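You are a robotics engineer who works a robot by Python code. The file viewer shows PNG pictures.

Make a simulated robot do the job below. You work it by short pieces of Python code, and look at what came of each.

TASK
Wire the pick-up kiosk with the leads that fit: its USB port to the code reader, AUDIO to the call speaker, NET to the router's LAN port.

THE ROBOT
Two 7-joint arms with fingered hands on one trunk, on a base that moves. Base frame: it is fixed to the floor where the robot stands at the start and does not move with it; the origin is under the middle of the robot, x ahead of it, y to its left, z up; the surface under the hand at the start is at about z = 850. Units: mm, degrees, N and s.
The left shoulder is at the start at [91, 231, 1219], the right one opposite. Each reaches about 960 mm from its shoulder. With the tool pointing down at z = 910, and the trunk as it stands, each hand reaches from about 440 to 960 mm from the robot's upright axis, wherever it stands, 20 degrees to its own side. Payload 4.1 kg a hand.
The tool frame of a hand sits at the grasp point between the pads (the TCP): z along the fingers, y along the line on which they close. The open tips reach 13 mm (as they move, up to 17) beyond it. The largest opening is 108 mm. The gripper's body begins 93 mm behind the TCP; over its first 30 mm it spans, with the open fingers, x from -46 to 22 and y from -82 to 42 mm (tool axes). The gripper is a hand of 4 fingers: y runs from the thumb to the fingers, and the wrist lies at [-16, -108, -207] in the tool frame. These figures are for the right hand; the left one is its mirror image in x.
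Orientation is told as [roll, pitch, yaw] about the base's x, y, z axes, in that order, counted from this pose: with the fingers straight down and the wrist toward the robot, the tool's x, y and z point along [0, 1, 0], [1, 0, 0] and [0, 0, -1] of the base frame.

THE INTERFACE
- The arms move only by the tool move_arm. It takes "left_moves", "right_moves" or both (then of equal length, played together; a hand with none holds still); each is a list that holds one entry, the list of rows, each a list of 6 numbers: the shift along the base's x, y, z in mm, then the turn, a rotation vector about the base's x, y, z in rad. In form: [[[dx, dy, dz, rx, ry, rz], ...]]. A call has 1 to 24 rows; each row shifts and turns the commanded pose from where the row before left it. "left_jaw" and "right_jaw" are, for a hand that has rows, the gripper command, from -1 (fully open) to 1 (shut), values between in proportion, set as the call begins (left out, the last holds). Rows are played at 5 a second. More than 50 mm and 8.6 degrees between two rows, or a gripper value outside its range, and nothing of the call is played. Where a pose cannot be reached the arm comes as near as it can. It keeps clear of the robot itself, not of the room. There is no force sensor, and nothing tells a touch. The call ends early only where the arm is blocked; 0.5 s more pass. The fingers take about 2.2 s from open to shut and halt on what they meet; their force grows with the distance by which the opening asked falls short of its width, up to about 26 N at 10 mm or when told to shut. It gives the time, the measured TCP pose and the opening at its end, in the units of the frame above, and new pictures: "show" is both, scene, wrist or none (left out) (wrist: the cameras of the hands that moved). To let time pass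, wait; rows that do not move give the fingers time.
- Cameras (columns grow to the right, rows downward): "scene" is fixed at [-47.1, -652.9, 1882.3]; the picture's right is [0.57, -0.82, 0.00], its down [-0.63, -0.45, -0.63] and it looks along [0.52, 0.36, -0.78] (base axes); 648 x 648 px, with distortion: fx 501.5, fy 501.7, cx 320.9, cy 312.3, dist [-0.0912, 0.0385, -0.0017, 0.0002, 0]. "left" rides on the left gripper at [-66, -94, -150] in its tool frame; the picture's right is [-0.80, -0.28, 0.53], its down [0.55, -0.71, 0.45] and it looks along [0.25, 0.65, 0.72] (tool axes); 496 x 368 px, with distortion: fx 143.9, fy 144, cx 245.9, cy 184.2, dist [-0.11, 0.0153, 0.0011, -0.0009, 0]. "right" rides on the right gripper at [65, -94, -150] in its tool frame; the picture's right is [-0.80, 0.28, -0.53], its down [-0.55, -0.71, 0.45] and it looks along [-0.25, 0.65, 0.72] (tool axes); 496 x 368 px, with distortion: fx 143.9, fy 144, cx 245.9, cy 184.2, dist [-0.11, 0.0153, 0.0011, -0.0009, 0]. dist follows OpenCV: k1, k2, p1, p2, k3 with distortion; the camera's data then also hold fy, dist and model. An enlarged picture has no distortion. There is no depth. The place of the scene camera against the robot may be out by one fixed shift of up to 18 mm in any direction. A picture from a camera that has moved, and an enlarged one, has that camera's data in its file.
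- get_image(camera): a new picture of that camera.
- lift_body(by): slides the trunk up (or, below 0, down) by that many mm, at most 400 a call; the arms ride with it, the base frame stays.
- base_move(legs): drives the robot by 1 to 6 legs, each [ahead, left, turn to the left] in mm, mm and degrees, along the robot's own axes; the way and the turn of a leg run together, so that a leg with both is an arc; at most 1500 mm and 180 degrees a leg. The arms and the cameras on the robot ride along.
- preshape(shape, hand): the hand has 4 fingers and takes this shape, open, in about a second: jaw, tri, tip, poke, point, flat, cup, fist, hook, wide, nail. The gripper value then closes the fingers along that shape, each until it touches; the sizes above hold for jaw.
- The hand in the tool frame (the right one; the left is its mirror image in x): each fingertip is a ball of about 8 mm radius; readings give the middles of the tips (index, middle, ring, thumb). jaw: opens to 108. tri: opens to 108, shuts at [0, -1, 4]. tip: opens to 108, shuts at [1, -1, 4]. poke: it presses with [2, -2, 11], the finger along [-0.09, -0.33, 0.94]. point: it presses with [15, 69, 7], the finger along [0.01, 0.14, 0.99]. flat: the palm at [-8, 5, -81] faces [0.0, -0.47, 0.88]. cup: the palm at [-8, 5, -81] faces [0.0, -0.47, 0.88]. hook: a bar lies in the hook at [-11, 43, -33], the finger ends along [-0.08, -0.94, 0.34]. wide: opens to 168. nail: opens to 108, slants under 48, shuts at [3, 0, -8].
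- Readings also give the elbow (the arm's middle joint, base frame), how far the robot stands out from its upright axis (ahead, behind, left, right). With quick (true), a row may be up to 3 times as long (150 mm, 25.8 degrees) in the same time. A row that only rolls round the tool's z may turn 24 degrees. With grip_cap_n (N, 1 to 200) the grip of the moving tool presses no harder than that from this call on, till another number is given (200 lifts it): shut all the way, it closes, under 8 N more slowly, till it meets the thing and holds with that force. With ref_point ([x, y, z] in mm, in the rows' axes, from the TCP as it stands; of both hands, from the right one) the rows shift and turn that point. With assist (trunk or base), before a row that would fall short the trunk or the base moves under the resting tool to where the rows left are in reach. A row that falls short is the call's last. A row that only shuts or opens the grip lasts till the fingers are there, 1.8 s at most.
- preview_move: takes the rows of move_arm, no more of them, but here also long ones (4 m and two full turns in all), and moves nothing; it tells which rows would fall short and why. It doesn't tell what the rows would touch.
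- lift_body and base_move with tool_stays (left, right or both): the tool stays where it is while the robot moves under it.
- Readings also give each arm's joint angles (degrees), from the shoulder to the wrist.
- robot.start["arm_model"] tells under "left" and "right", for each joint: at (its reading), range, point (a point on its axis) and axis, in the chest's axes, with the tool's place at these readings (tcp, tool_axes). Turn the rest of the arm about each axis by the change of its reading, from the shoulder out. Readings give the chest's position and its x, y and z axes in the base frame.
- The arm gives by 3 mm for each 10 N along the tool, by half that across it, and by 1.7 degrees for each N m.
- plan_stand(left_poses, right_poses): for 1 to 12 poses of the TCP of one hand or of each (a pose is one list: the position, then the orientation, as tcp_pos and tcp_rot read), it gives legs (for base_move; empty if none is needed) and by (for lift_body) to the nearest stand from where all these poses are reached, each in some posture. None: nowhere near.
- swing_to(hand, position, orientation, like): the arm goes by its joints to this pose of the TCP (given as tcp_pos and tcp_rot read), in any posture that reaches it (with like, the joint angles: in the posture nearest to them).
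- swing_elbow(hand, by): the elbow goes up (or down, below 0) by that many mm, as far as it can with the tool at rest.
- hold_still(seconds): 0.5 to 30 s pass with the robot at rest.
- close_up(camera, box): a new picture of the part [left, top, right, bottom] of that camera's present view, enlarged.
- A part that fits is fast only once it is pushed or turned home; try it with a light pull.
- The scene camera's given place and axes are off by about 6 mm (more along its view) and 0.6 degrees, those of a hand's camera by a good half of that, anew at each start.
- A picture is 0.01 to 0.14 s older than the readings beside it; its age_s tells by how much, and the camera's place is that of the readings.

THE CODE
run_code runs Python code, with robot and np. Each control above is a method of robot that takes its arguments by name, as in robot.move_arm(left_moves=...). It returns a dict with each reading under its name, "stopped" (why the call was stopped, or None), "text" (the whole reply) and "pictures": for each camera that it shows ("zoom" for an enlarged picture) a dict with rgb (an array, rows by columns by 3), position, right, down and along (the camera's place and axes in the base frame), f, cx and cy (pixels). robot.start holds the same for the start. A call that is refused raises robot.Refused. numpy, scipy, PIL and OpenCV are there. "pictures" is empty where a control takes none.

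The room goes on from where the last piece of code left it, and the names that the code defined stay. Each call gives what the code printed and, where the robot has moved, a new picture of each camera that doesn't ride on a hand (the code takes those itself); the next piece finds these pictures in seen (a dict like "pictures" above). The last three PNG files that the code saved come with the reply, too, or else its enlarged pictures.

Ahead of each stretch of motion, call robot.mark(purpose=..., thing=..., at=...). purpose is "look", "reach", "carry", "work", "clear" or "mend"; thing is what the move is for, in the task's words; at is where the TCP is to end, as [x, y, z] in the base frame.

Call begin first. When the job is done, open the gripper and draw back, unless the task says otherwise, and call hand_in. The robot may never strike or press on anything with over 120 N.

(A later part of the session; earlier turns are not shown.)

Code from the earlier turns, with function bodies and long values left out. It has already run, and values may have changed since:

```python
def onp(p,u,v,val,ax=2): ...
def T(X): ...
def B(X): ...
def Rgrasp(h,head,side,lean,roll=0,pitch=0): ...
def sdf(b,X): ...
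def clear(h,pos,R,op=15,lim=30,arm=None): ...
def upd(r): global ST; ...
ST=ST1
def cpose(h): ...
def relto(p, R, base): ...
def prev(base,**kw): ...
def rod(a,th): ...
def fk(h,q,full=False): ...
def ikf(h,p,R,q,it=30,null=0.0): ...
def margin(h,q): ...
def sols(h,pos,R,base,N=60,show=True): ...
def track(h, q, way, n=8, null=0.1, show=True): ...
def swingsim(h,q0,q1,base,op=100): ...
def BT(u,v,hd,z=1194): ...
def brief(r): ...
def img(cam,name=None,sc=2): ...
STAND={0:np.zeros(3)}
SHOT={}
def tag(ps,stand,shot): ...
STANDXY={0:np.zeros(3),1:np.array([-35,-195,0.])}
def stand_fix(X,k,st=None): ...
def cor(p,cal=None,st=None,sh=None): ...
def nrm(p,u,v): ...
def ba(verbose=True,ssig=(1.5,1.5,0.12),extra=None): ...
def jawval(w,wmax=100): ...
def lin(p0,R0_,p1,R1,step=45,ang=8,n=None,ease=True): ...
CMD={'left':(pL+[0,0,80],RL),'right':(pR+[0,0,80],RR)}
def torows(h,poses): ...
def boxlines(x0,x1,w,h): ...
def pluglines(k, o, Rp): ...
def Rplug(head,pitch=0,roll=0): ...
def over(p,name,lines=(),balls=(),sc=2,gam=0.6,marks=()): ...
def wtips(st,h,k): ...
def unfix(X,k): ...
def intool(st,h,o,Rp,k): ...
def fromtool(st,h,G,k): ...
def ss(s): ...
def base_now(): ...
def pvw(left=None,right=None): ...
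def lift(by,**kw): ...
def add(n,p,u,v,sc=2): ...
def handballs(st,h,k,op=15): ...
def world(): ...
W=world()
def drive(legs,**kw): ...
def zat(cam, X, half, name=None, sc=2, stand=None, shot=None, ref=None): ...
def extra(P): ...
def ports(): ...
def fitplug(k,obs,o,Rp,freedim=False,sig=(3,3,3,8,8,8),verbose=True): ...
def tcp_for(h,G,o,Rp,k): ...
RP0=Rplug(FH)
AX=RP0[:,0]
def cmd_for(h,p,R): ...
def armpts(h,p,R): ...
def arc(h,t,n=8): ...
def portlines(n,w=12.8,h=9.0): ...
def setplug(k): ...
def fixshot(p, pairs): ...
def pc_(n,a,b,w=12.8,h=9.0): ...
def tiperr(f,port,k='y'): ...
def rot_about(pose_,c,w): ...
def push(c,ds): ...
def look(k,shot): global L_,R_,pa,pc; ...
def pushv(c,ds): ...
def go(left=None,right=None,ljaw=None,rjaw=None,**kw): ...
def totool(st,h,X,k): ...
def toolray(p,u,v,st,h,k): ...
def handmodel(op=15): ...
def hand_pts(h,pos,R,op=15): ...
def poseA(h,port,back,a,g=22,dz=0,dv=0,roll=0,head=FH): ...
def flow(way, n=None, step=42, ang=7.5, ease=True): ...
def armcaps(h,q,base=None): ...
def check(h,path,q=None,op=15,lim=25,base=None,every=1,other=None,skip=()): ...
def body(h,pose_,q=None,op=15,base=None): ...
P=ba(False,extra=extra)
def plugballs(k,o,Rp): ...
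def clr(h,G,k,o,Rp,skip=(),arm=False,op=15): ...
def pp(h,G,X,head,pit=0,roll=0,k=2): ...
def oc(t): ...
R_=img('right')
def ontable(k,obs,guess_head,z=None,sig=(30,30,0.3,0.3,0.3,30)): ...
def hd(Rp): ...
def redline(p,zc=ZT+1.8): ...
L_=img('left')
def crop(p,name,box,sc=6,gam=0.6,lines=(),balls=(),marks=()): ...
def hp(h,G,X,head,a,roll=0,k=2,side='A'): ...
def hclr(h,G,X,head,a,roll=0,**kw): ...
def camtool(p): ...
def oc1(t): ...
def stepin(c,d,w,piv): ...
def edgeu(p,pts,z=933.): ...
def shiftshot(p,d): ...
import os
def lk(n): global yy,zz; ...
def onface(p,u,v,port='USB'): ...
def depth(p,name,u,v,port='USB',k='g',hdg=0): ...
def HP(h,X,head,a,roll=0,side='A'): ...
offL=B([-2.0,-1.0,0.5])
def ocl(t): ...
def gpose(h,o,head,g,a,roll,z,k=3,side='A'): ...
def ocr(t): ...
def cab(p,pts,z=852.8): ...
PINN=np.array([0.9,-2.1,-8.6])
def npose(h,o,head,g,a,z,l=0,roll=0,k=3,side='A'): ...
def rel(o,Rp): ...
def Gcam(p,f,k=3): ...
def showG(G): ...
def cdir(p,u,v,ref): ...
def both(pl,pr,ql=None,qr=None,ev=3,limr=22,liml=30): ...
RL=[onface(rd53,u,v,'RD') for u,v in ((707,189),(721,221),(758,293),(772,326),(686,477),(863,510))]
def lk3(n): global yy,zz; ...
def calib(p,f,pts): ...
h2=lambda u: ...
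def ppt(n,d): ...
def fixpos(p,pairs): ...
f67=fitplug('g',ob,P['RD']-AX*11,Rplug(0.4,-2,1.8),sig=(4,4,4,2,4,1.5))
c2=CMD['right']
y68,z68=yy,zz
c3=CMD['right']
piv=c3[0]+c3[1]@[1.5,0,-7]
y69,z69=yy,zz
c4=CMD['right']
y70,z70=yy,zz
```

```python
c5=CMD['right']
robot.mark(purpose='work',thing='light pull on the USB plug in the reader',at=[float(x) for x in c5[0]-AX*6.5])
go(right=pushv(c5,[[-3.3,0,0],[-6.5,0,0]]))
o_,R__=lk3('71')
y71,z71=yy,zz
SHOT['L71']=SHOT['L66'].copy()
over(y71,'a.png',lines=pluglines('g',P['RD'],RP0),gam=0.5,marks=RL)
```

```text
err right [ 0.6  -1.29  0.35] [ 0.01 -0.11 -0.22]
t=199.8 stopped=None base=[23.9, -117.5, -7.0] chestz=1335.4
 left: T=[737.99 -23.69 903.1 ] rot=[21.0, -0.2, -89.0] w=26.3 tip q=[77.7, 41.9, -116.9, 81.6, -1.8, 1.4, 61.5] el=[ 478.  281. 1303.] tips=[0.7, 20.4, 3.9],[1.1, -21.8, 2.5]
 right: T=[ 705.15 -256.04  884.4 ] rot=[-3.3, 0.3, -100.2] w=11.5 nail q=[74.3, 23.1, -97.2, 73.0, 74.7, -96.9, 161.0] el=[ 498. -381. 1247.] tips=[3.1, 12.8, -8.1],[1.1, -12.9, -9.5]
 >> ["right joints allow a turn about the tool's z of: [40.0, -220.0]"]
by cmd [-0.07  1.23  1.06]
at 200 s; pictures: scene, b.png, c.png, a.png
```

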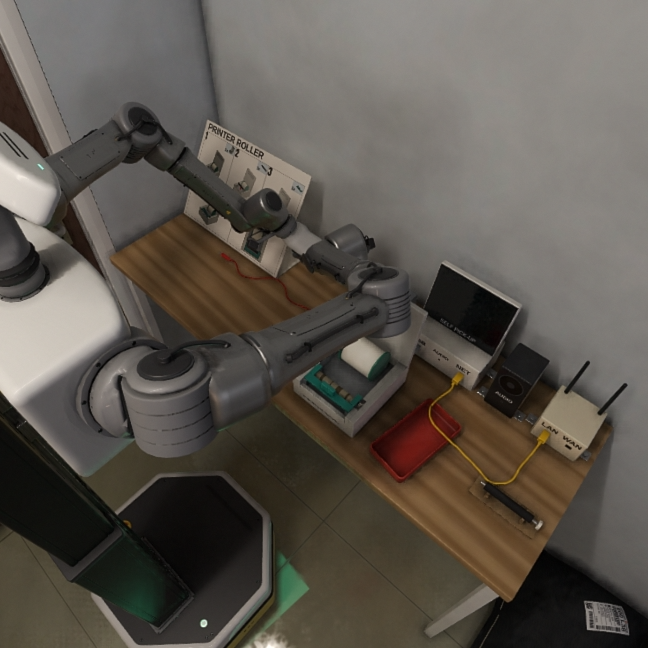

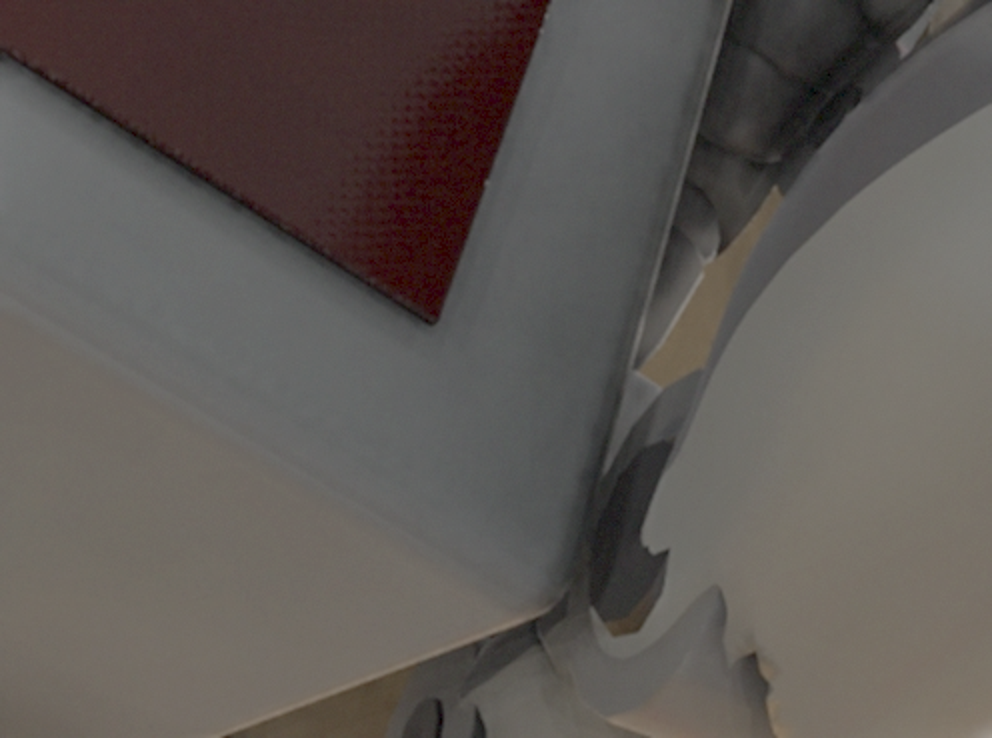

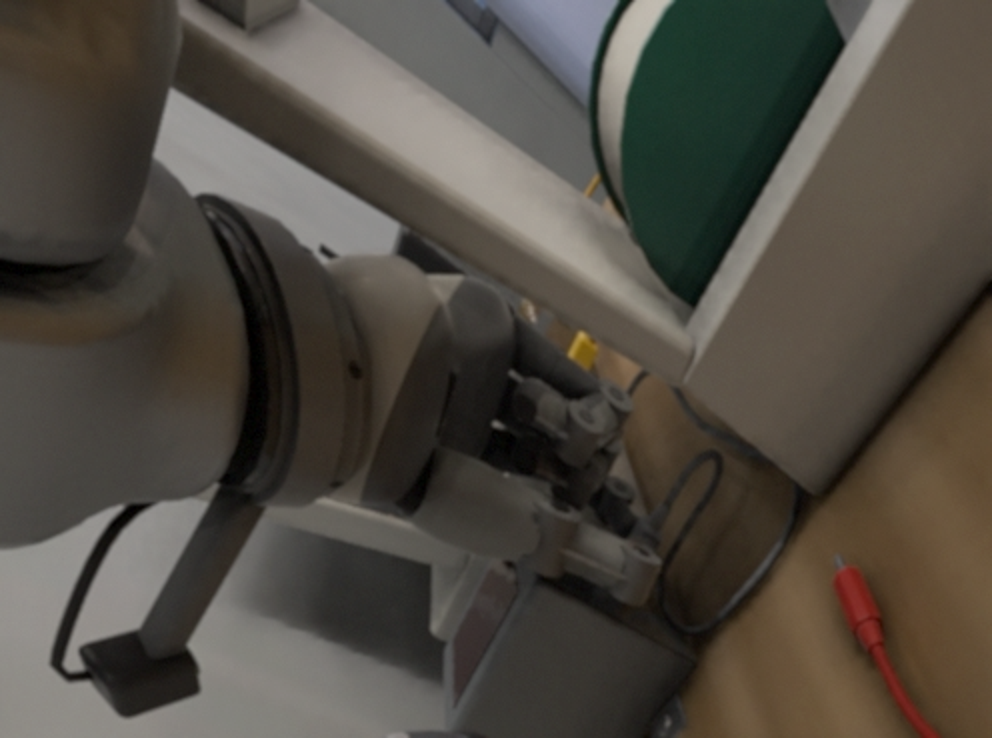

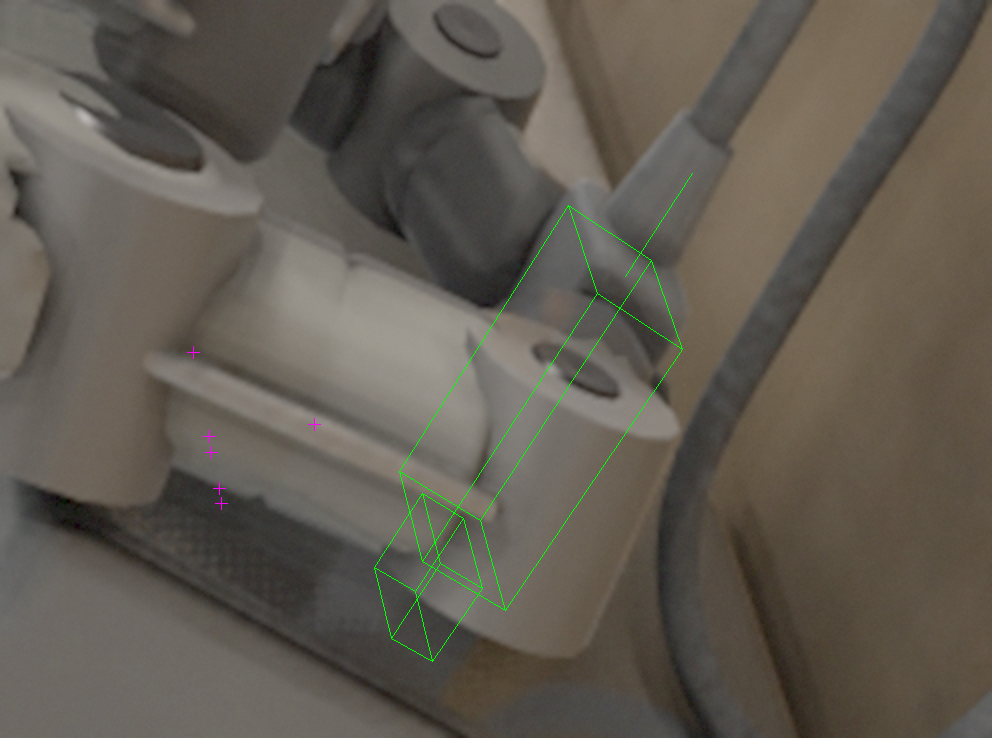

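```python
W['rdplug']=(np.array([713.,-258.5,889.8]),np.eye(3),np.array([14.,7.7,4.5]))
offR=B([-0.5,-1.5,1.0])
c6=CMD['right'];print(T(c6[0]))
wr=[c6,ocr(HP('right',(703.5,-256,903),-3,7)),ocr(HP('right',(704,-255,935),-2,10)),ocr(HP('right',(714,-258,975),0,10))]
prA=flow(wr,n=7)
qr=check('right',prA,op=26,lim=14,skip=('rdplug',))
wr=[prA[-1],HP('right',(728,-272,1050),8,8),HP('right',(728,-310,1125),45,8),HP('right',(695,-365,1145),100,20),HP('right',(665,-400,1138),135,32)]
prB=flow(wr,n=24)
s2=zat('left',B([652,-165,856]),45,'a.png',stand=3,shot='L71')
pvw(right=prA+prB[:17]);qr=check('right',prB,q=qr,op=26,lim=35,every=2)
```

```text
[ 704.55 -254.75  884.05]
0 [ 704. -255.  893.] q [ 74.  22. -96.  70.  75. -98. 158.] e 0.0 ['lid:hyp=9', 'reader:thP=4']
1 [ 704. -254.  905.] q [  79.   22. -101.   70.   83.  -96.  156.] e 0.0 ['lid:hyp=11', 'reader:thP=5']
2 [ 704. -254.  920.] q [  84.   21. -107.   70.   90.  -93.  155.] e 0.0 ['lid:hyp=12', 'reader:thP=8']
3 [ 705. -254.  936.] q [  88.   21. -113.   71.   97.  -90.  153.] e 0.0 ['lid:hyp=12', 'reader:th=12']
4 [ 707. -254.  951.] q [  91.   21. -116.   72.  100.  -88.  152.] e 0.0 ['lid:hyp=11']
5 [ 711. -255.  964.] q [  93.   21. -117.   72.  101.  -87.  151.] e 0.0 ['lid:hyp=13']
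6 [ 715. -256.  974.] q [  94.   21. -117.   72.  102.  -88.  150.] e 0.0 []
right_moves max step 27.1 7.2
every row is in reach
0 [ 719. -261.  999.] q [  96.   24. -117.   75.  101.  -88.  149.] e 0.0 ['lid:ring=26']
2 [ 728. -271. 1047.] q [ 100.   29. -115.   82.   98.  -89.  146.] e 0.0 ['lid:ring=28']
4 [ 729. -283. 1080.] q [ 102.   35. -112.   90.   90.  -89.  140.] e 0.0 []
6 [ 729. -296. 1108.] q [ 102.   41. -110.   98.   82.  -88.  132.] e 0.0 []
8 [ 728. -310. 1125.] q [ 101.   48. -107.  105.   72.  -85.  122.] e 0.0 []
10 [ 724. -324. 1133.] q [  99.   52. -105.  110.   64.  -83.  110.] e 0.0 []
12 [ 716. -338. 1140.] q [  96.   58. -103.  115.   56.  -80.   98.] e 0.0 []
14 [ 705. -352. 1144.] q [  93.   63. -100.  119.   50.  -76.   85.] e 0.0 []
16 [ 695. -365. 1145.] q [ 89.  68. -97. 123.  46. -70.  71.] e 0.0 []
18 [ 686. -377. 1144.] q [ 85.  73. -95. 126.  40. -65.  60.] e 0.0 []
20 [ 677. -388. 1142.] q [ 81.  77. -94. 128.  35. -58.  51.] e 0.0 []
22 [ 668. -396. 1139.] q [ 78.  80. -93. 130.  32. -52.  42.] e 0.0 []
23 [ 665. -400. 1138.] q [ 77.  82. -93. 130.  31. -49.  39.] e 0.0 []
at 200 s; pictures: scene, a.png
```

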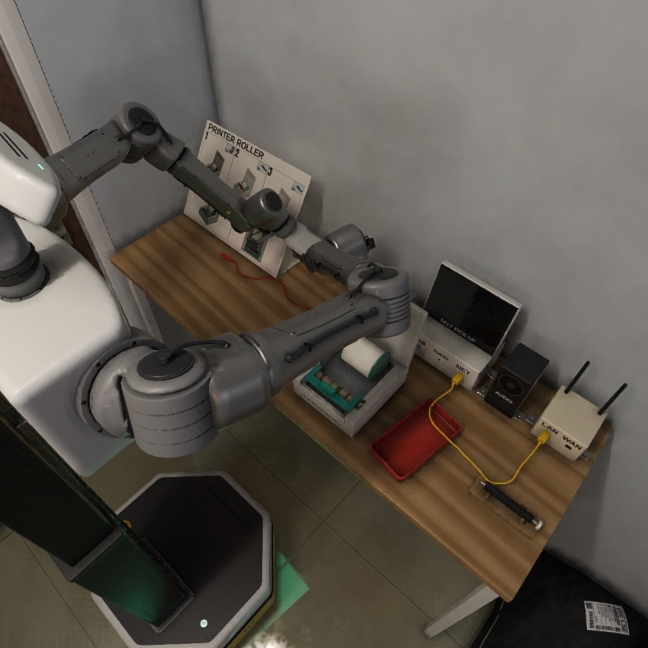

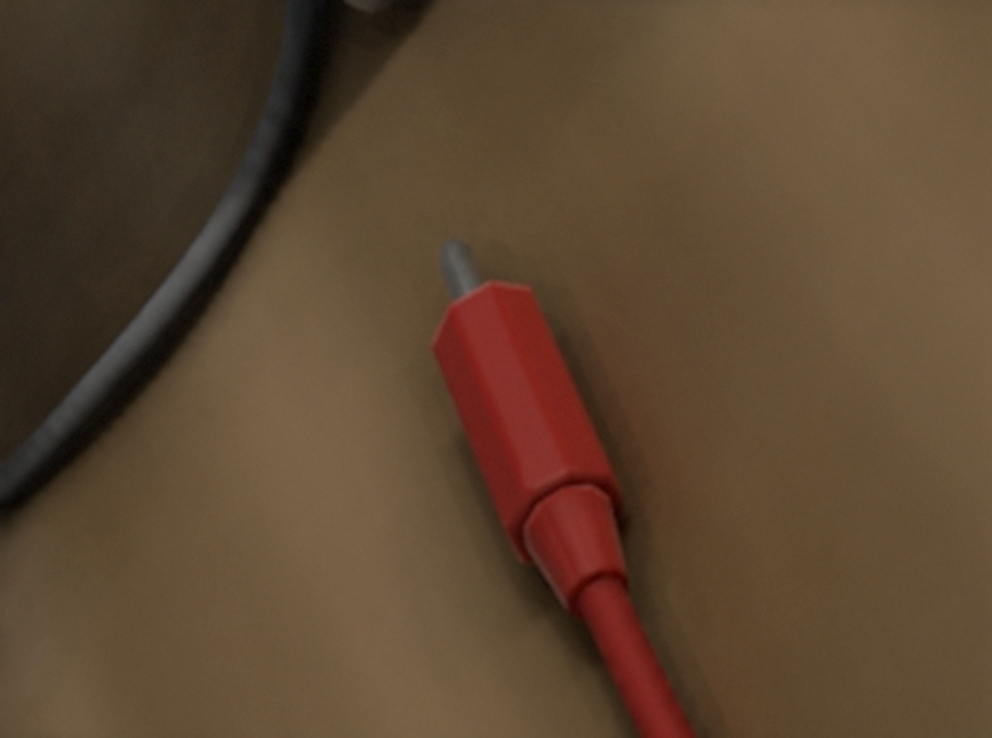

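```python
robot.mark(purpose='clear',thing='USB plug in the code reader',at=[float(x) for x in prB[-1][0]])
go(right=[c6]+prA,rjaw=jawval(26,108))
look(3,'72');SHOT['L72']=SHOT['L66'].copy()
y72=zat('left',P['RD']+RP0@[-16,4,6],34,None,stand=3,shot='L72')
over(y72,'a.png',gam=0.5)
over(L_,'b.png')
k72=zat('right',P['USB']+RP0@[-25,30,0],70,'c.png',stand=3,shot='R72')
```

```text
err right [ 1.97 -2.95  1.  ] [ 0.1  -0.01 -0.3 ]
t=202.7 stopped=None base=[23.6, -117.5, -7.1] chestz=1333.4
 left: T=[737.91 -23.9  903.2 ] rot=[21.0, -0.2, -89.0] w=26.3 tip q=[77.9, 42.0, -117.0, 81.9, -1.8, 1.2, 61.6] el=[ 476.  283. 1306.] tips=[0.7, 20.4, 3.9],[1.1, -21.8, 2.5]
 right: T=[ 716.47 -259.45  975.  ] rot=[-10.0, 0.1, -97.5] w=27.2 nail q=[81.5, 26.4, -93.6, 74.6, 82.4, -104.5, 151.8] el=[ 507. -389. 1303.] tips=[1.0, 21.0, -7.7],[-0.8, -21.5, -9.2]
 >> ["right joints allow a turn about the tool's z of: [40.0, -130.0]"]
at 203 s; pictures: scene, a.png, b.png, c.png
```

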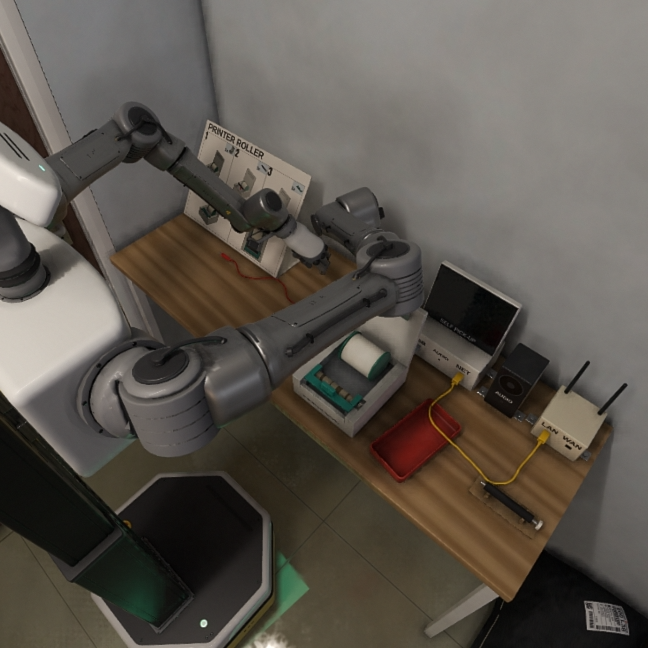

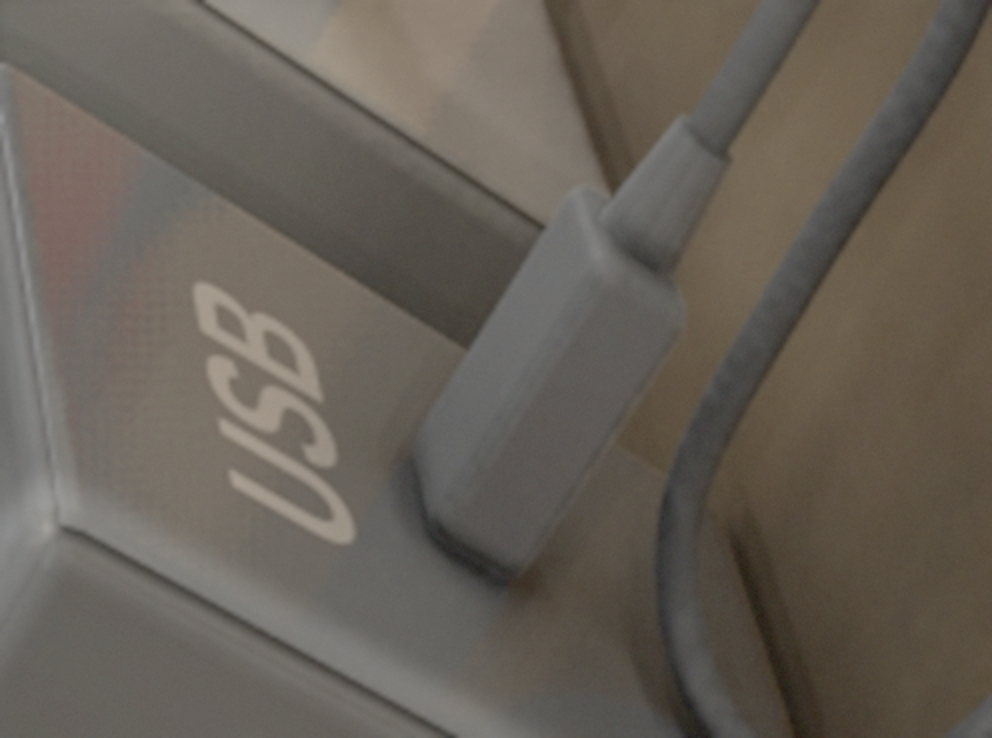

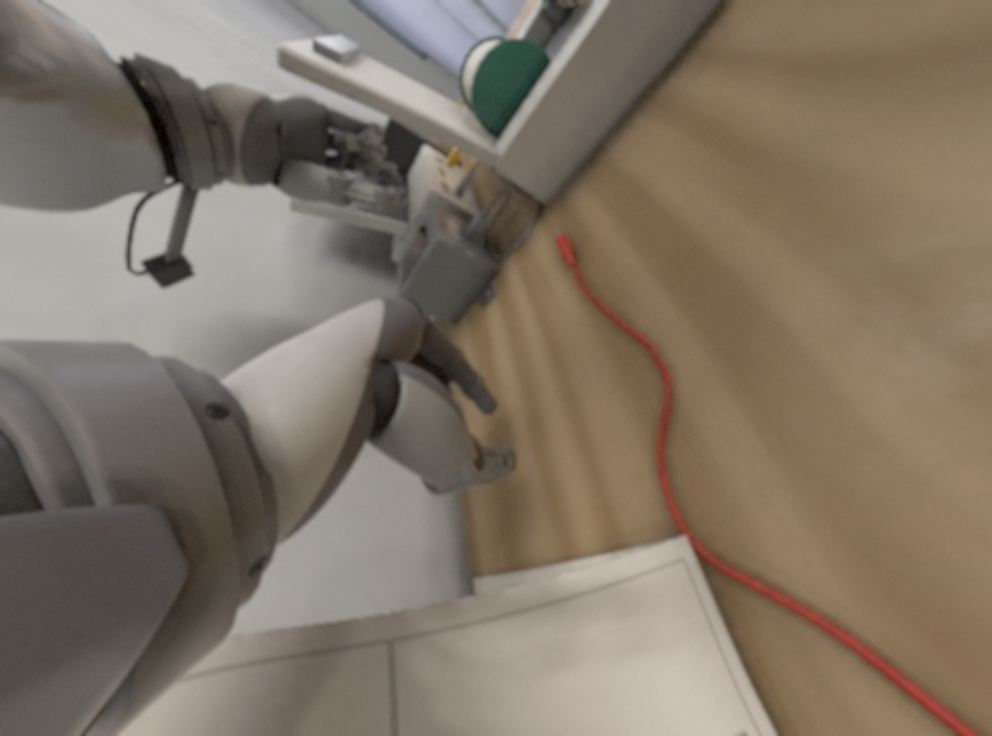

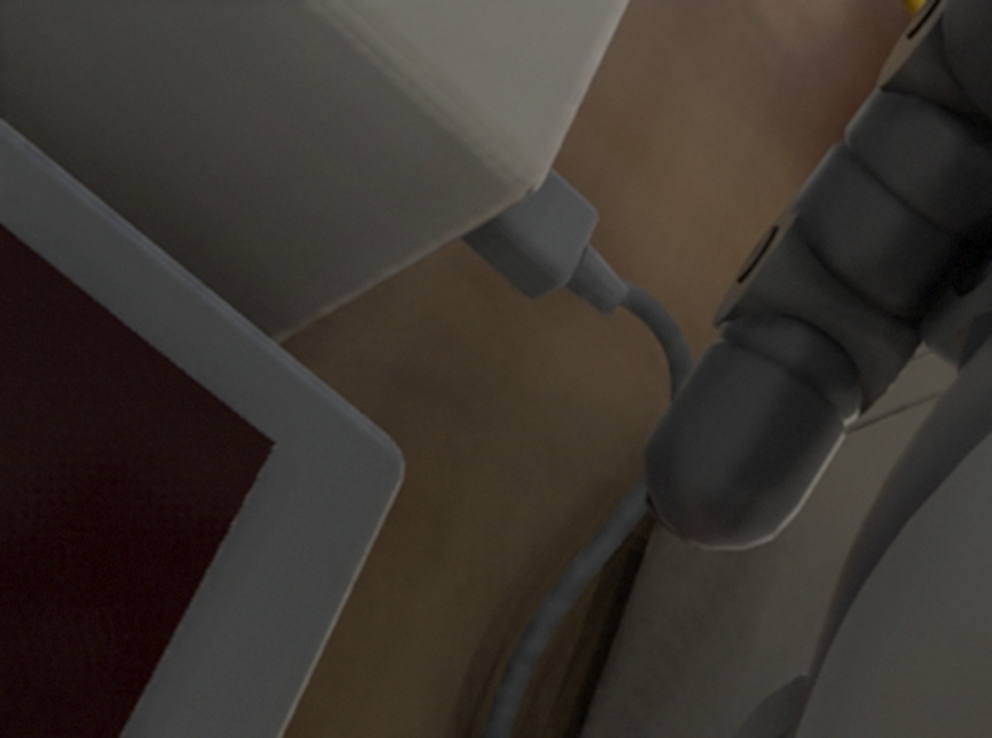

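```python
fixshot(y72,[(RL[0],233,487),(RL[1],229,470),(RL[2],220,435),(RL[3],217,419),(RL[4],323,402)])
print([depth(y72,n,u,v,'RD') for n,u,v in (('f+b',510,579),('r-t',583,187),('r+b',684,320),('f-t',414,455))])
j72=zat('left',B([652,-165,856]),45,None,stand=3,shot='L72')
q=cor(j72)
pts=dict(tip=(456,243),rel=(597,592))
a=onp(q,h2(456),h2(246),856.4);b=onp(q,h2(597),h2(593),856.4);print(T(a),T(b),np.linalg.norm(a-b),np.degrees(np.arctan2(*T(a-b)[1::-1])))
over(j72,'a.png',marks=[a,b])
hdj=np.degrees(np.arctan2(*T(a-b)[1::-1]));J2=(a-Rplug(hdj)[:,0]*14,Rplug(hdj));print(T(J2[0]))
gL=npose('left',J2[0],hdj,19,4,860.5);preL=(gL[0]+[0,0,48],gL[1]);print(T(gL[0]))
wl=[CMD['left'],HP('left',(712,-30,918),-160,20),HP('left',(672,-70,925),-128,14),HP('left',(655,-125,915),-100,7),preL]
plB=[CMD['left']]*6+flow(wl,n=18)
ql,qr=both(plB,prB,ev=3,limr=30,liml=35)
pvw(left=plB,right=prB)
```

```text
L72 shot [-0.24  0.04  0.02 -0.22 -0.15  0.  ] res [-0.2 -0.1 -0.  -0.   0.  -0.1  0.2 -0.1  0.   0.3]
[array([-0.18,  0.43]), array([-0.66,  0.15]), array([-0.57,  0.4 ]), array([0.24, 0.05])]
[ 648.56 -182.57  856.4 ] [ 654.26 -131.58  856.4 ] 51.305104835542515 -96.38540670006299
[ 650.11 -168.66  856.4 ]
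[ 654.48 -148.52  851.98]
0 0 [ 719. -261. 999.] q [ 93.  26. -110.  76.  95. -93. 150.] e 0.0 ['lid:ring=26'] | 0 [738. -20. 903.] q [ 78.  42. -117.  80.  -3.  3.  63.] e 0.0 [] | 
1 0 [ 725. -266. 1025.] q [ 98.  27. -114.  79.  98. -90. 148.] e 0.0 ['lid:ring=28'] | 0 [738. -20. 903.] q [ 78.  42. -117.  80.  -5.  3.  65.] e 0.0 [] | 
2 0 [ 728. -271. 1047.] q [ 100.  29. -115.  82.  97. -89. 146.] e 0.0 ['lid:ring=28'] | 0 [738. -20. 903.] q [ 78.  42. -117.  79.  -7.  3.  67.] e 0.0 [] | 
3 0 [ 729. -277. 1064.] q [ 101.  32. -114.  86.  94. -89. 144.] e 0.0 [] | 0 [738. -20. 903.] q [ 77.  42. -117.  79.  -9.  4.  69.] e 0.0 [] | 
6 0 [ 729. -296. 1108.] q [ 103.  41. -110.  98.  82. -88. 132.] e 0.0 [] | 0 [731. -22. 908.] q [ 79.  42. -118.  80. -17.  2.  80.] e 0.0 [] | 
9 0 [ 727. -317. 1129.] q [ 100.  50. -106. 107.  68. -84. 116.] e 0.0 [] | 0 [708. -32. 919.] q [ 81.  43. -119.  94.  6. -17.  68.] e 0.0 [] | 
12 0 [ 716. -338. 1140.] q [ 96.  58. -103. 115.  57. -80.  98.] e 0.0 [] | 0 [688. -48. 923.] q [ 73.  43. -105. 103.  19. -38.  60.] e 0.0 [] | 
15 0 [ 700. -358. 1145.] q [ 91. 66. -99. 121. 48. -73. 78.] e 0.0 [] | 0 [672. -70. 925.] q [ 67. 39. -96. 105. 22. -56. 66.] e 0.0 [] | 
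18 0 [ 686. -377. 1144.] q [ 85. 73. -95. 126. 40. -65. 60.] e 0.0 [] | 0 [662. -93. 923.] q [ 63. 33. -90. 104. 22. -69. 76.] e 0.0 [] | 
21 0 [ 672. -392. 1141.] q [ 80. 79. -93. 130. 33. -55. 46.] e 0.0 [] | 0 [ 655. -121. 916.] q [ 61. 27. -87. 101. 23. -78. 85.] e 0.0 [] | 
23 0 [ 665. -400. 1138.] q [ 77. 82. -93. 131. 31. -49. 39.] e 0.0 [] | 0 [ 654. -149. 900.] q [ 60. 23. -86. 96. 22. -78. 90.] e 0.0 [] | 
left_moves max step 18.4 5.2
right_moves max step 27.1 7.2
every row is in reach
at 203 s; pictures: scene, a.png
```

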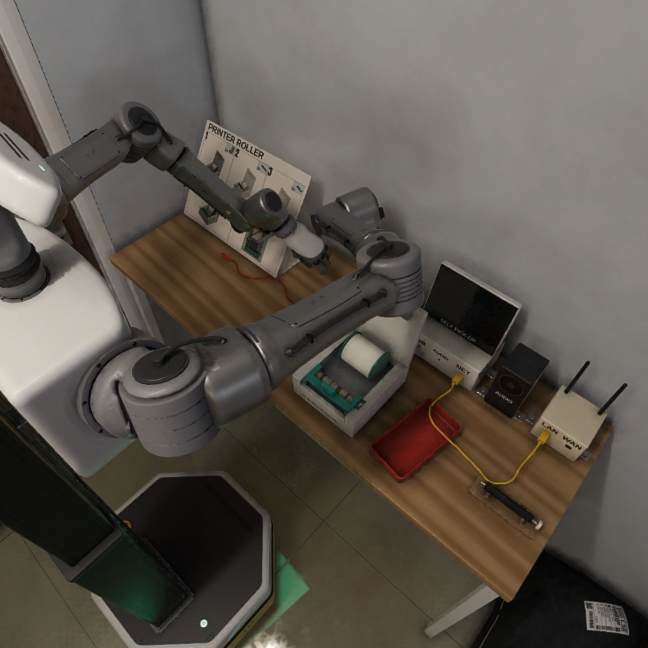

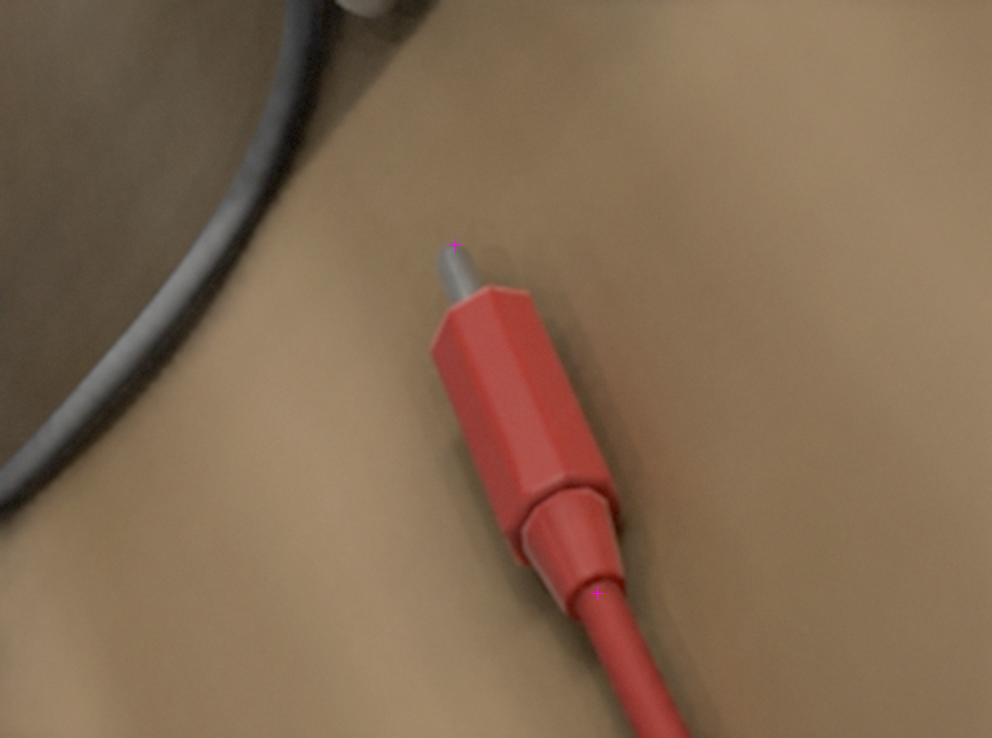

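```python
print(clear('left',*gL,lim=40))
ql2=check('left',[gL],q=ql,lim=40)
GJ=(np.array([-20.,-2,-5.5]),Rgrasp('left',0,'A',-4).T@Rplug(0));showG(GJ)
def jclr(h,G,X,head,a,roll=0,side='A'):
    R=Rgrasp(h,head,side,-a,roll);t=B(np.array(X,float))-R@G[0];N,Xs,rr=hand_pts(h,t,R,15);out={}
    for kk in ('prn','lid','kiosk','screen','reader','netplug','usbplug','spk','tray','router','lanplug'):
        d=sdf(W[kk],Xs)-rr
        for part in set(N):
            m=min(dd for dd,n in zip(d,N) if n==part)
            if m<14: out[kk+':'+part]=float(round(m,1))
    return out
au=T(P['AUD'])
for dx,dz,a in [(-19,60,6),(-19,30,5),(-19,0,4),(-19,0,2),(-19,0,0),(0,0,4),(0,0,2),(0,0,0)]:
    print(dx,dz,a,jclr('left',GJ,au+[dx,0,dz],0,a))
b3=base_now()
for bv in (-400,-470):
    b=BT(40,bv,0,1334);sh=B([0,bv+113,0]);print('stand',bv)
    w=[(*gL,b3),(*HP('left',(690,-140,950),-60,5),b3),(*HP('left',(725,-150,1005),0,8),b3)]
    r=track('left',ql2,w)
    w=[(w[-1][0]+sh,w[-1][1],b),(*HP('left',(690,-438,940),0,5),b),(*HP('left',(704,-438,885),0,3),b),(*HP('left',(725,-400,1010),0,8),b),(*HP('left',(725,-150,1005),-10,8),b),(*HP('left',(650,-100,855),-80,20),b),(*HP('left',(710,-230,1125),-100,20),b),(*HP('left',(700,-500,1125),-150,25),b),(*HP('left',(690,-608,890),-180,30),b)]
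    track('left',r[-1][0],w)
    track('right',qr,[(prB[-1][0]+sh,prB[-1][1],b),(*HP('right',(665,-690,945),138,35),b),(*HP('right',(640,-860,960),130,30),b)])
```

```text
['table:idx=-11']
0 [ 654. -149.  852.] q [ 56.  20. -88.  90.  18. -73.  90.] e 0.0 ['table:idx=-11']
G [-20.   -2.   -5.5] a0 4.0 yaw -0.0 roll 0.0
-19 60 6 {'lid:ring': -6.7, 'lid:palm': -6.2, 'lid:mid': 13.1}
-19 30 5 {'lid:ring': -3.1, 'lid:palm': -3.6}
-19 0 4 {'prn:ring': 7.5, 'lid:ring': 0.4, 'lid:palm': -0.5}
-19 0 2 {'prn:ring': 6.1, 'lid:ring': -2.4, 'lid:palm': -3.2}
-19 0 0 {'prn:ring': 4.9, 'lid:ring': -5.1, 'lid:palm': -5.6}
0 0 4 {'kiosk:idx': 8.3, 'kiosk:thB': 5.7, 'kiosk:idxK': 1.2, 'kiosk:th': 9.0, 'kiosk:idxP': 4.1, 'kiosk:thP': 4.3, 'screen:cam': 10.1}
0 0 2 {'kiosk:idx': 8.6, 'kiosk:thB': 7.0, 'kiosk:idxK': 2.7, 'kiosk:th': 9.4, 'kiosk:idxP': 5.2, 'kiosk:thP': 5.8}
0 0 0 {'lid:ring': 13.6, 'lid:palm': 11.7, 'kiosk:idx': 8.8, 'kiosk:thB': 8.3, 'kiosk:idxK': 4.3, 'kiosk:th': 9.8, 'kiosk:idxP': 6.3, 'kiosk:thP': 7.3}
stand -400
   left [ 78.  17. -96.  88.  50. -90. 124.] err 0.0 margin 24 [ 504.  116. 1266.]
   left [  89.  -12. -101.   22.   91. -105.  136.] err 1.5 margin 10 [ 451.  -77. 1281.]
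   left [  94.   -6. -120.   47.  110.  -90.  153.] err 0.0 margin 14 [ 473. -338. 1311.]
   left [  78.  -15. -109.   22.   89.  -94.  144.] err 1.7 margin 8 [ 431. -364. 1215.]
   left [  98.   -1. -118.   46.  112.  -95.  145.] err 0.0 margin 12 [ 487. -314. 1349.]
   left [  91.   39. -110.   87.   84.  -89.  144.] err 0.0 margin 23 [ 499.  -56. 1383.]
   left [  59.   53. -103.  104.   21.  -74.   98.] err 0.0 margin 26 [ 410.   76. 1237.]
   left [ 84.  54. -90. 117.  46. -79.  73.] err 0.0 margin 27 [ 454.   41. 1384.]
   left [ 89.  30. -88. 104.  44. -59.  42.] err 0.0 margin 27 [ 512. -111. 1365.]
   left [ 68.   9. -95.  72.  31. -28.  13.] err 0.0 margin 32 [ 478. -201. 1188.]
   right [ 49.  68. -87. 114.   0. -44.  45.] err 0.0 margin 15 [ 330. -951. 1256.]
   right [ 40.  84. -80. 109.   5. -25.  46.] err 0.0 margin 30 [  241. -1002.  1315.]
stand -470
   left [ 78.  17. -96.  88.  50. -90. 124.] err 0.0 margin 24 [ 504.  116. 1266.]
   left [  89.  -12. -101.   22.   91. -105.  136.] err 1.5 margin 10 [ 451.  -77. 1281.]
   left [  98.    3. -126.   65.  113.  -81.  157.] err 0.0 margin 15 [ 497. -358. 1358.]
   left [  88.    1. -121.   54.  102.  -84.  157.] err 0.0 margin 14 [ 492. -352. 1287.]
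   left [ 100.   11. -119.   63.  110.  -89.  149.] err 0.0 margin 15 [ 507. -317. 1385.]
   left [  87.   47. -108.   89.   78.  -89.  139.] err 0.0 margin 23 [ 480.  -73. 1375.]
   left [  56.   60. -100.  103.   18.  -67.   94.] err 0.0 margin 27 [ 376.   45. 1246.]
   left [ 79.  63. -86. 119.  44. -76.  67.] err 0.0 margin 25 [ 416.   22. 1374.]
   left [ 84.  40. -86. 111.  43. -58.  38.] err 0.0 margin 25 [ 496. -114. 1355.]
   left [ 65.  19. -93.  82.  28. -29.  11.] err 0.0 margin 35 [ 477. -201. 1184.]
   right [ 52.  59. -89. 115.   2. -54.  46.] err 0.0 margin 14 [ 369. -984. 1234.]
   right [ 42.  79. -81. 115.   6. -37.  46.] err 0.0 margin 27 [  268. -1060.  1294.]
at 203 s; pictures: none, as the robot has not moved
```

```python
print(T(Rgrasp('left',0,'A',0,10)[:,2]))
for roll in (0,4,7,10):
    for a in (4,7,10):
        GJ=(np.array([-20.,-2,-5.5]),None)
        pre=jclr('left',GJ,au+[-17,0,0],0,a,roll);hm=jclr('left',GJ,au,0,a-3,roll)
        f=lambda d:{k:v for k,v in d.items() if v<9}
        print(roll,a,'pre',f(pre),'| home',f(hm))
for X,a,roll in [((-17,-20,55),8,7),((-17,-15,30),8,7),((-17,-8,12),7,7),((10,0,115),8,5)]:
    print(X,jclr('left',GJ,au+X,0,a,roll))
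```

```text
[-0.    0.17 -0.98]
0 4 pre {'lid:ring': 2.4, 'lid:palm': 1.3} | home {'kiosk:idx': 8.7, 'kiosk:thB': 7.7, 'kiosk:idxK': 3.5, 'kiosk:idxP': 5.8, 'kiosk:thP': 6.5}
0 7 pre {'lid:ring': 6.7, 'lid:palm': 5.7} | home {'kiosk:idx': 8.3, 'kiosk:thB': 5.7, 'kiosk:idxK': 1.2, 'kiosk:idxP': 4.1, 'kiosk:thP': 4.3}
0 10 pre {} | home {'kiosk:idx': 7.9, 'kiosk:thB': 3.9, 'kiosk:idxK': -1.1, 'kiosk:th': 8.4, 'kiosk:idxP': 2.5, 'kiosk:thP': 2.0, 'screen:cam': 1.7}
4 4 pre {'lid:ring': 2.9, 'lid:palm': 4.6} | home {'kiosk:idx': 8.7, 'kiosk:thB': 6.6, 'kiosk:idxK': 3.8, 'kiosk:idxP': 5.8, 'kiosk:thP': 6.5}
4 7 pre {'lid:ring': 7.0, 'lid:palm': 8.4} | home {'kiosk:idx': 8.3, 'kiosk:thB': 4.5, 'kiosk:idxK': 1.7, 'kiosk:idxP': 4.1, 'kiosk:thP': 4.3, 'screen:cam': 8.9}
4 10 pre {} | home {'kiosk:idx': 7.9, 'kiosk:thB': 2.5, 'kiosk:idxK': -0.4, 'kiosk:th': 8.4, 'kiosk:idxP': 2.5, 'kiosk:thP': 2.0, 'screen:cam': 1.0}
7 4 pre {'lid:ring': 5.1, 'lid:palm': 8.2} | home {'kiosk:idx': 8.7, 'kiosk:thB': 5.9, 'kiosk:idxK': 4.2, 'kiosk:idxP': 5.8, 'kiosk:thP': 6.5}
7 7 pre {'lid:ring': 8.8} | home {'kiosk:idx': 8.3, 'kiosk:thB': 3.6, 'kiosk:idxK': 2.1, 'kiosk:idxP': 4.1, 'kiosk:thP': 4.3}
7 10 pre {} | home {'kiosk:idx': 7.9, 'kiosk:thB': 1.4, 'kiosk:idxK': -0.0, 'kiosk:th': 8.4, 'kiosk:idxP': 2.5, 'kiosk:thP': 2.0, 'screen:cam': 3.1}
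10 4 pre {'lid:ring': 8.5, 'spk:cam': 6.7} | home {'kiosk:idx': 8.7, 'kiosk:thB': 5.4, 'kiosk:idxK': 4.3, 'kiosk:idxP': 5.8, 'kiosk:thP': 6.5}
10 7 pre {'spk:cam': 4.2} | home {'kiosk:idx': 8.3, 'kiosk:thB': 2.9, 'kiosk:idxK': 2.2, 'kiosk:idxP': 4.1, 'kiosk:thP': 4.3, 'spk:cam': 6.7}
10 10 pre {'spk:cam': 1.8} | home {'kiosk:idx': 7.9, 'kiosk:thB': 0.4, 'kiosk:idxK': 0.2, 'kiosk:th': 8.4, 'kiosk:idxP': 2.5, 'kiosk:thP': 2.0, 'screen:cam': 7.1, 'spk:cam': 4.2, 'spk:wrist': 8.7}
(-17, -20, 55) {}
(-17, -15, 30) {}
(-17, -8, 12) {'lid:ring': 12.6}
(10, 0, 115) {}
at 203 s; pictures: none, as the robot has not moved
```

```python
wr=[CMD['right'],HP('right',(728,-268,1050),8,8),HP('right',(728,-290,1125),45,8),HP('right',(695,-320,1145),100,20),HP('right',(665,-340,1140),135,32)]
prB=flow(wr,n=24)
gL=npose('left',J2[0],hdj,20,5,860.5);preL=(gL[0]+[0,0,55],gL[1])
wl=[CMD['left'],HP('left',(712,-30,918),-160,20),HP('left',(672,-70,925),-128,14),HP('left',(657,-120,918),-103,8),preL]
plB=[CMD['left']]*4+flow(wl,n=20)
ql,qr=both(plB,prB,ev=8,limr=25,liml=35)
pvw(left=plB,right=prB)
robot.mark(purpose='reach',thing='AUDIO lead jack',at=[float(x) for x in gL[0]])
go(left=plB,right=prB)
```

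```text
0 0 [ 719. -260. 999.] q [ 93.  26. -110.  76.  95. -93. 150.] e 0.0 [] | 0 [738. -20. 903.] q [ 78.  42. -117.  80.  -3.  3.  63.] e 0.0 [] | 
8 0 [ 728. -290. 1125.] q [ 102.  45. -108. 104.  74. -85. 123.] e 0.0 [] | 0 [705. -34. 920.] q [ 78.  44. -114.  97.  14. -22.  58.] e 0.0 [] | 
16 0 [ 695. -320. 1145.] q [ 92. 63. -99. 122. 48. -73. 75.] e 0.0 [] | 0 [666. -82. 924.] q [ 63. 36. -90. 105. 22. -64. 69.] e 0.0 [] | 
23 0 [ 665. -340. 1140.] q [ 81. 74. -94. 132. 30. -57. 44.] e 0.0 [] | 0 [ 655. -147. 907.] q [ 60. 22. -85. 97. 22. -80. 89.] e 0.0 [] | 
left_moves max step 12.3 4.6
right_moves max step 27.1 7.2
every row is in reach
 err left [ 0.21 -4.65  2.59] [ 0.19 -0.05 -0.31]
 err right [ 1.09 -2.62  0.8 ] [ 0.12  0.34 -0.2 ]
t=208.6 stopped=None base=[23.6, -117.5, -7.1] chestz=1332.2
 left: T=[ 654.82 -152.03  909.6 ] rot=[5.2, 0.0, -13.9] w=26.3 tip q=[81.2, 22.9, -110.6, 99.7, 33.4, -66.9, 111.8] el=[ 508.  151. 1287.] tips=[0.7, 20.4, 3.9],[1.1, -21.8, 2.5]
 right: T=[ 666.09 -342.62 1140.8 ] rot=[-31.7, 0.2, 37.6] w=27.2 nail q=[92.0, 74.1, -107.7, 131.8, 28.1, -52.7, 51.4] el=[ 366. -630. 1443.] tips=[1.0, 21.0, -7.7],[-0.8, -21.5, -9.2]
 >> ["left joints allow a turn about the tool's z of: [150.0, -120.0]", "right joints allow a turn about the tool's z of: [110.0, -240.0]"]
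at 209 s; pictures: scene
```

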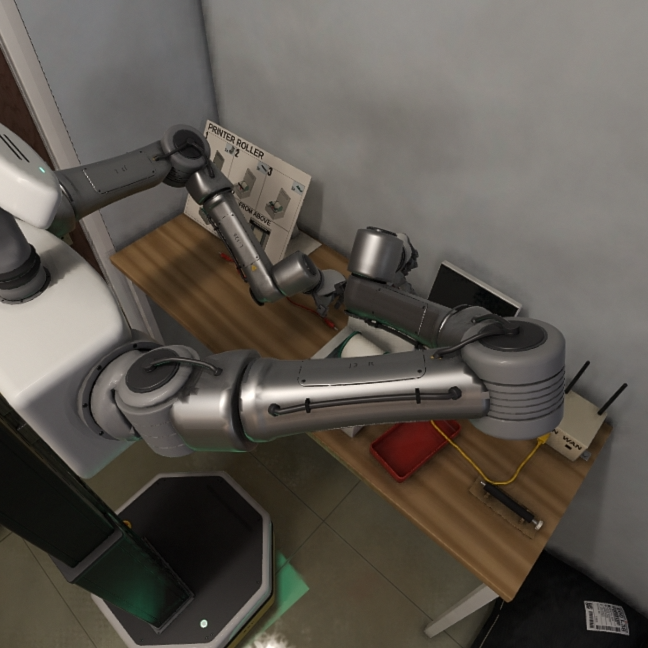

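```python
print(PINN, STAND, STANDXY, offL, offR)
print(J2,hdj)
for k,b in W.items(): print(k,b)
brief(ST)
```

```text
[ 0.9 -2.1 -8.6] {0: array([0., 0., 0.]), 1: array([ 1.73, -0.73, -0.01]), 2: array([ 0.39, -0.31, -0.11]), 3: array([0., 0., 0.])} {0: array([0., 0., 0.]), 1: array([ -35., -195.,    0.]), 2: array([ -35.5, -609.3,    0. ]), 3: array([  25. , -110.4,    0. ])} [-2.11 -0.74  0.5 ] [-0.68 -1.43  1.  ]
(array([ 623.85, -248.81,  856.4 ]), array([[-0.23,  0.97,  0.  ],
       [-0.97, -0.23,  0.  ],
       [ 0.  ,  0.  ,  1.  ]])) -96.38540670006299
table (array([ 633.5, -172. ,  825.5]), array([[1., 0., 0.],
       [0., 1., 0.],
       [0., 0., 1.]]), array([241.5, 668. ,  25.5]))
prn (array([ 543. , -312.5,  888. ]), array([[1., 0., 0.],
       [0., 1., 0.],
       [0., 0., 1.]]), array([99. , 89.5, 37. ]))
roll (array([ 597.5, -313.5,  895.5]), array([[1., 0., 0.],
       [0., 1., 0.],
       [0., 0., 1.]]), array([32.5, 51.5, 44.5]))
lid (array([ 649.42, -313.  , 1009.05]), array([[ 0.99,  0.  ,  0.17],
       [ 0.  ,  1.  ,  0.  ],
       [-0.17,  0.  ,  0.99]]), array([ 5.75, 89.5 , 83.14]))
kiosk (array([ 783.5, -437.5,  892.5]), array([[1., 0., 0.],
       [0., 1., 0.],
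       [0., 0., 1.]]), array([59.5, 99.5, 41.5]))
screen (array([ 804.33, -438.  , 1007.09]), array([[ 0.97,  0.  ,  0.23],
       [ 0.  ,  1.  ,  0.  ],
       [-0.23,  0.  ,  0.97]]), array([  6.  , 100.  ,  74.58]))
reader (array([ 773. , -258.5,  893. ]), array([[1., 0., 0.],
       [0., 1., 0.],
       [0., 0., 1.]]), array([47. , 38.5, 42. ]))
spk (array([ 758.25, -607.5 ,  926.5 ]), array([[1., 0., 0.],
       [0., 1., 0.],
       [0., 0., 1.]]), array([36.75, 36.5 , 75.5 ]))
router (array([ 777.75, -747.5 ,  889.  ]), array([[1., 0., 0.],
       [0., 1., 0.],
       [0., 0., 1.]]), array([57.25, 54.5 , 38.  ]))
tray (array([ 525., -515.,  864.]), array([[1., 0., 0.],
       [0., 1., 0.],
       [0., 0., 1.]]), array([101.,  65.,  13.]))
sign (array([749.63, 274.  , 981.55]), array([[ 0.88,  0.  ,  0.48],
       [ 0.  ,  1.  ,  0.  ],
       [-0.48,  0.  ,  0.88]]), array([  3.  , 212.  , 150.84]))
wall (array([ 887.5, -300. , 1250. ]), array([[1., 0., 0.],
       [0., 1., 0.],
       [0., 0., 1.]]), array([  12.5, 1200. , 1250. ]))
roller (array([ 537.5, -735. ,  865.5]), array([[1., 0., 0.],
       [0., 1., 0.],
       [0., 0., 1.]]), array([27.5, 75. , 14.5]))
lwall (array([ 150. ,  567.5, 1250. ]), array([[1., 0., 0.],
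       [0., 1., 0.],
       [0., 0., 1.]]), array([ 750. ,   32.5, 1250. ]))
netplug (array([ 705. , -499.5,  889.5]), array([[1., 0., 0.],
       [0., 1., 0.],
       [0., 0., 1.]]), array([19. ,  8.5,  6.5]))
lanplug (array([ 702. , -722. ,  889.5]), array([[1., 0., 0.],
       [0., 1., 0.],
       [0., 0., 1.]]), array([19. ,  8. ,  6.5]))
usbplug (array([ 710. , -376.6,  889.8]), array([[1., 0., 0.],
       [0., 1., 0.],
       [0., 0., 1.]]), array([14. ,  7.7,  4.5]))
rdplug (array([ 713. , -258.5,  889.8]), array([[1., 0., 0.],
       [0., 1., 0.],
       [0., 0., 1.]]), array([14. ,  7.7,  4.5]))
t=208.6 stopped=None base=[23.6, -117.5, -7.1] chestz=1332.2
 left: T=[ 654.82 -152.03  909.6 ] rot=[5.2, 0.0, -13.9] w=26.3 tip q=[81.2, 22.9, -110.6, 99.7, 33.4, -66.9, 111.8] el=[ 508.  151. 1287.] tips=[0.7, 20.4, 3.9],[1.1, -21.8, 2.5]
 right: T=[ 666.09 -342.62 1140.8 ] rot=[-31.7, 0.2, 37.6] w=27.2 nail q=[92.0, 74.1, -107.7, 131.8, 28.1, -52.7, 51.4] el=[ 366. -630. 1443.] tips=[1.0, 21.0, -7.7],[-0.8, -21.5, -9.2]
 >> ["left joints allow a turn about the tool's z of: [150.0, -120.0]", "right joints allow a turn about the tool's z of: [110.0, -240.0]"]
at 209 s; pictures: none, as the robot has not moved
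```

```python
look(3,'c0')
S_=img('scene')
over(L_,'a.png');over(R_,'b.png');over(S_,'c.png',sc=1.5,gam=0.9)
```

```text
at 209 s; pictures: a.png, b.png, c.png
```

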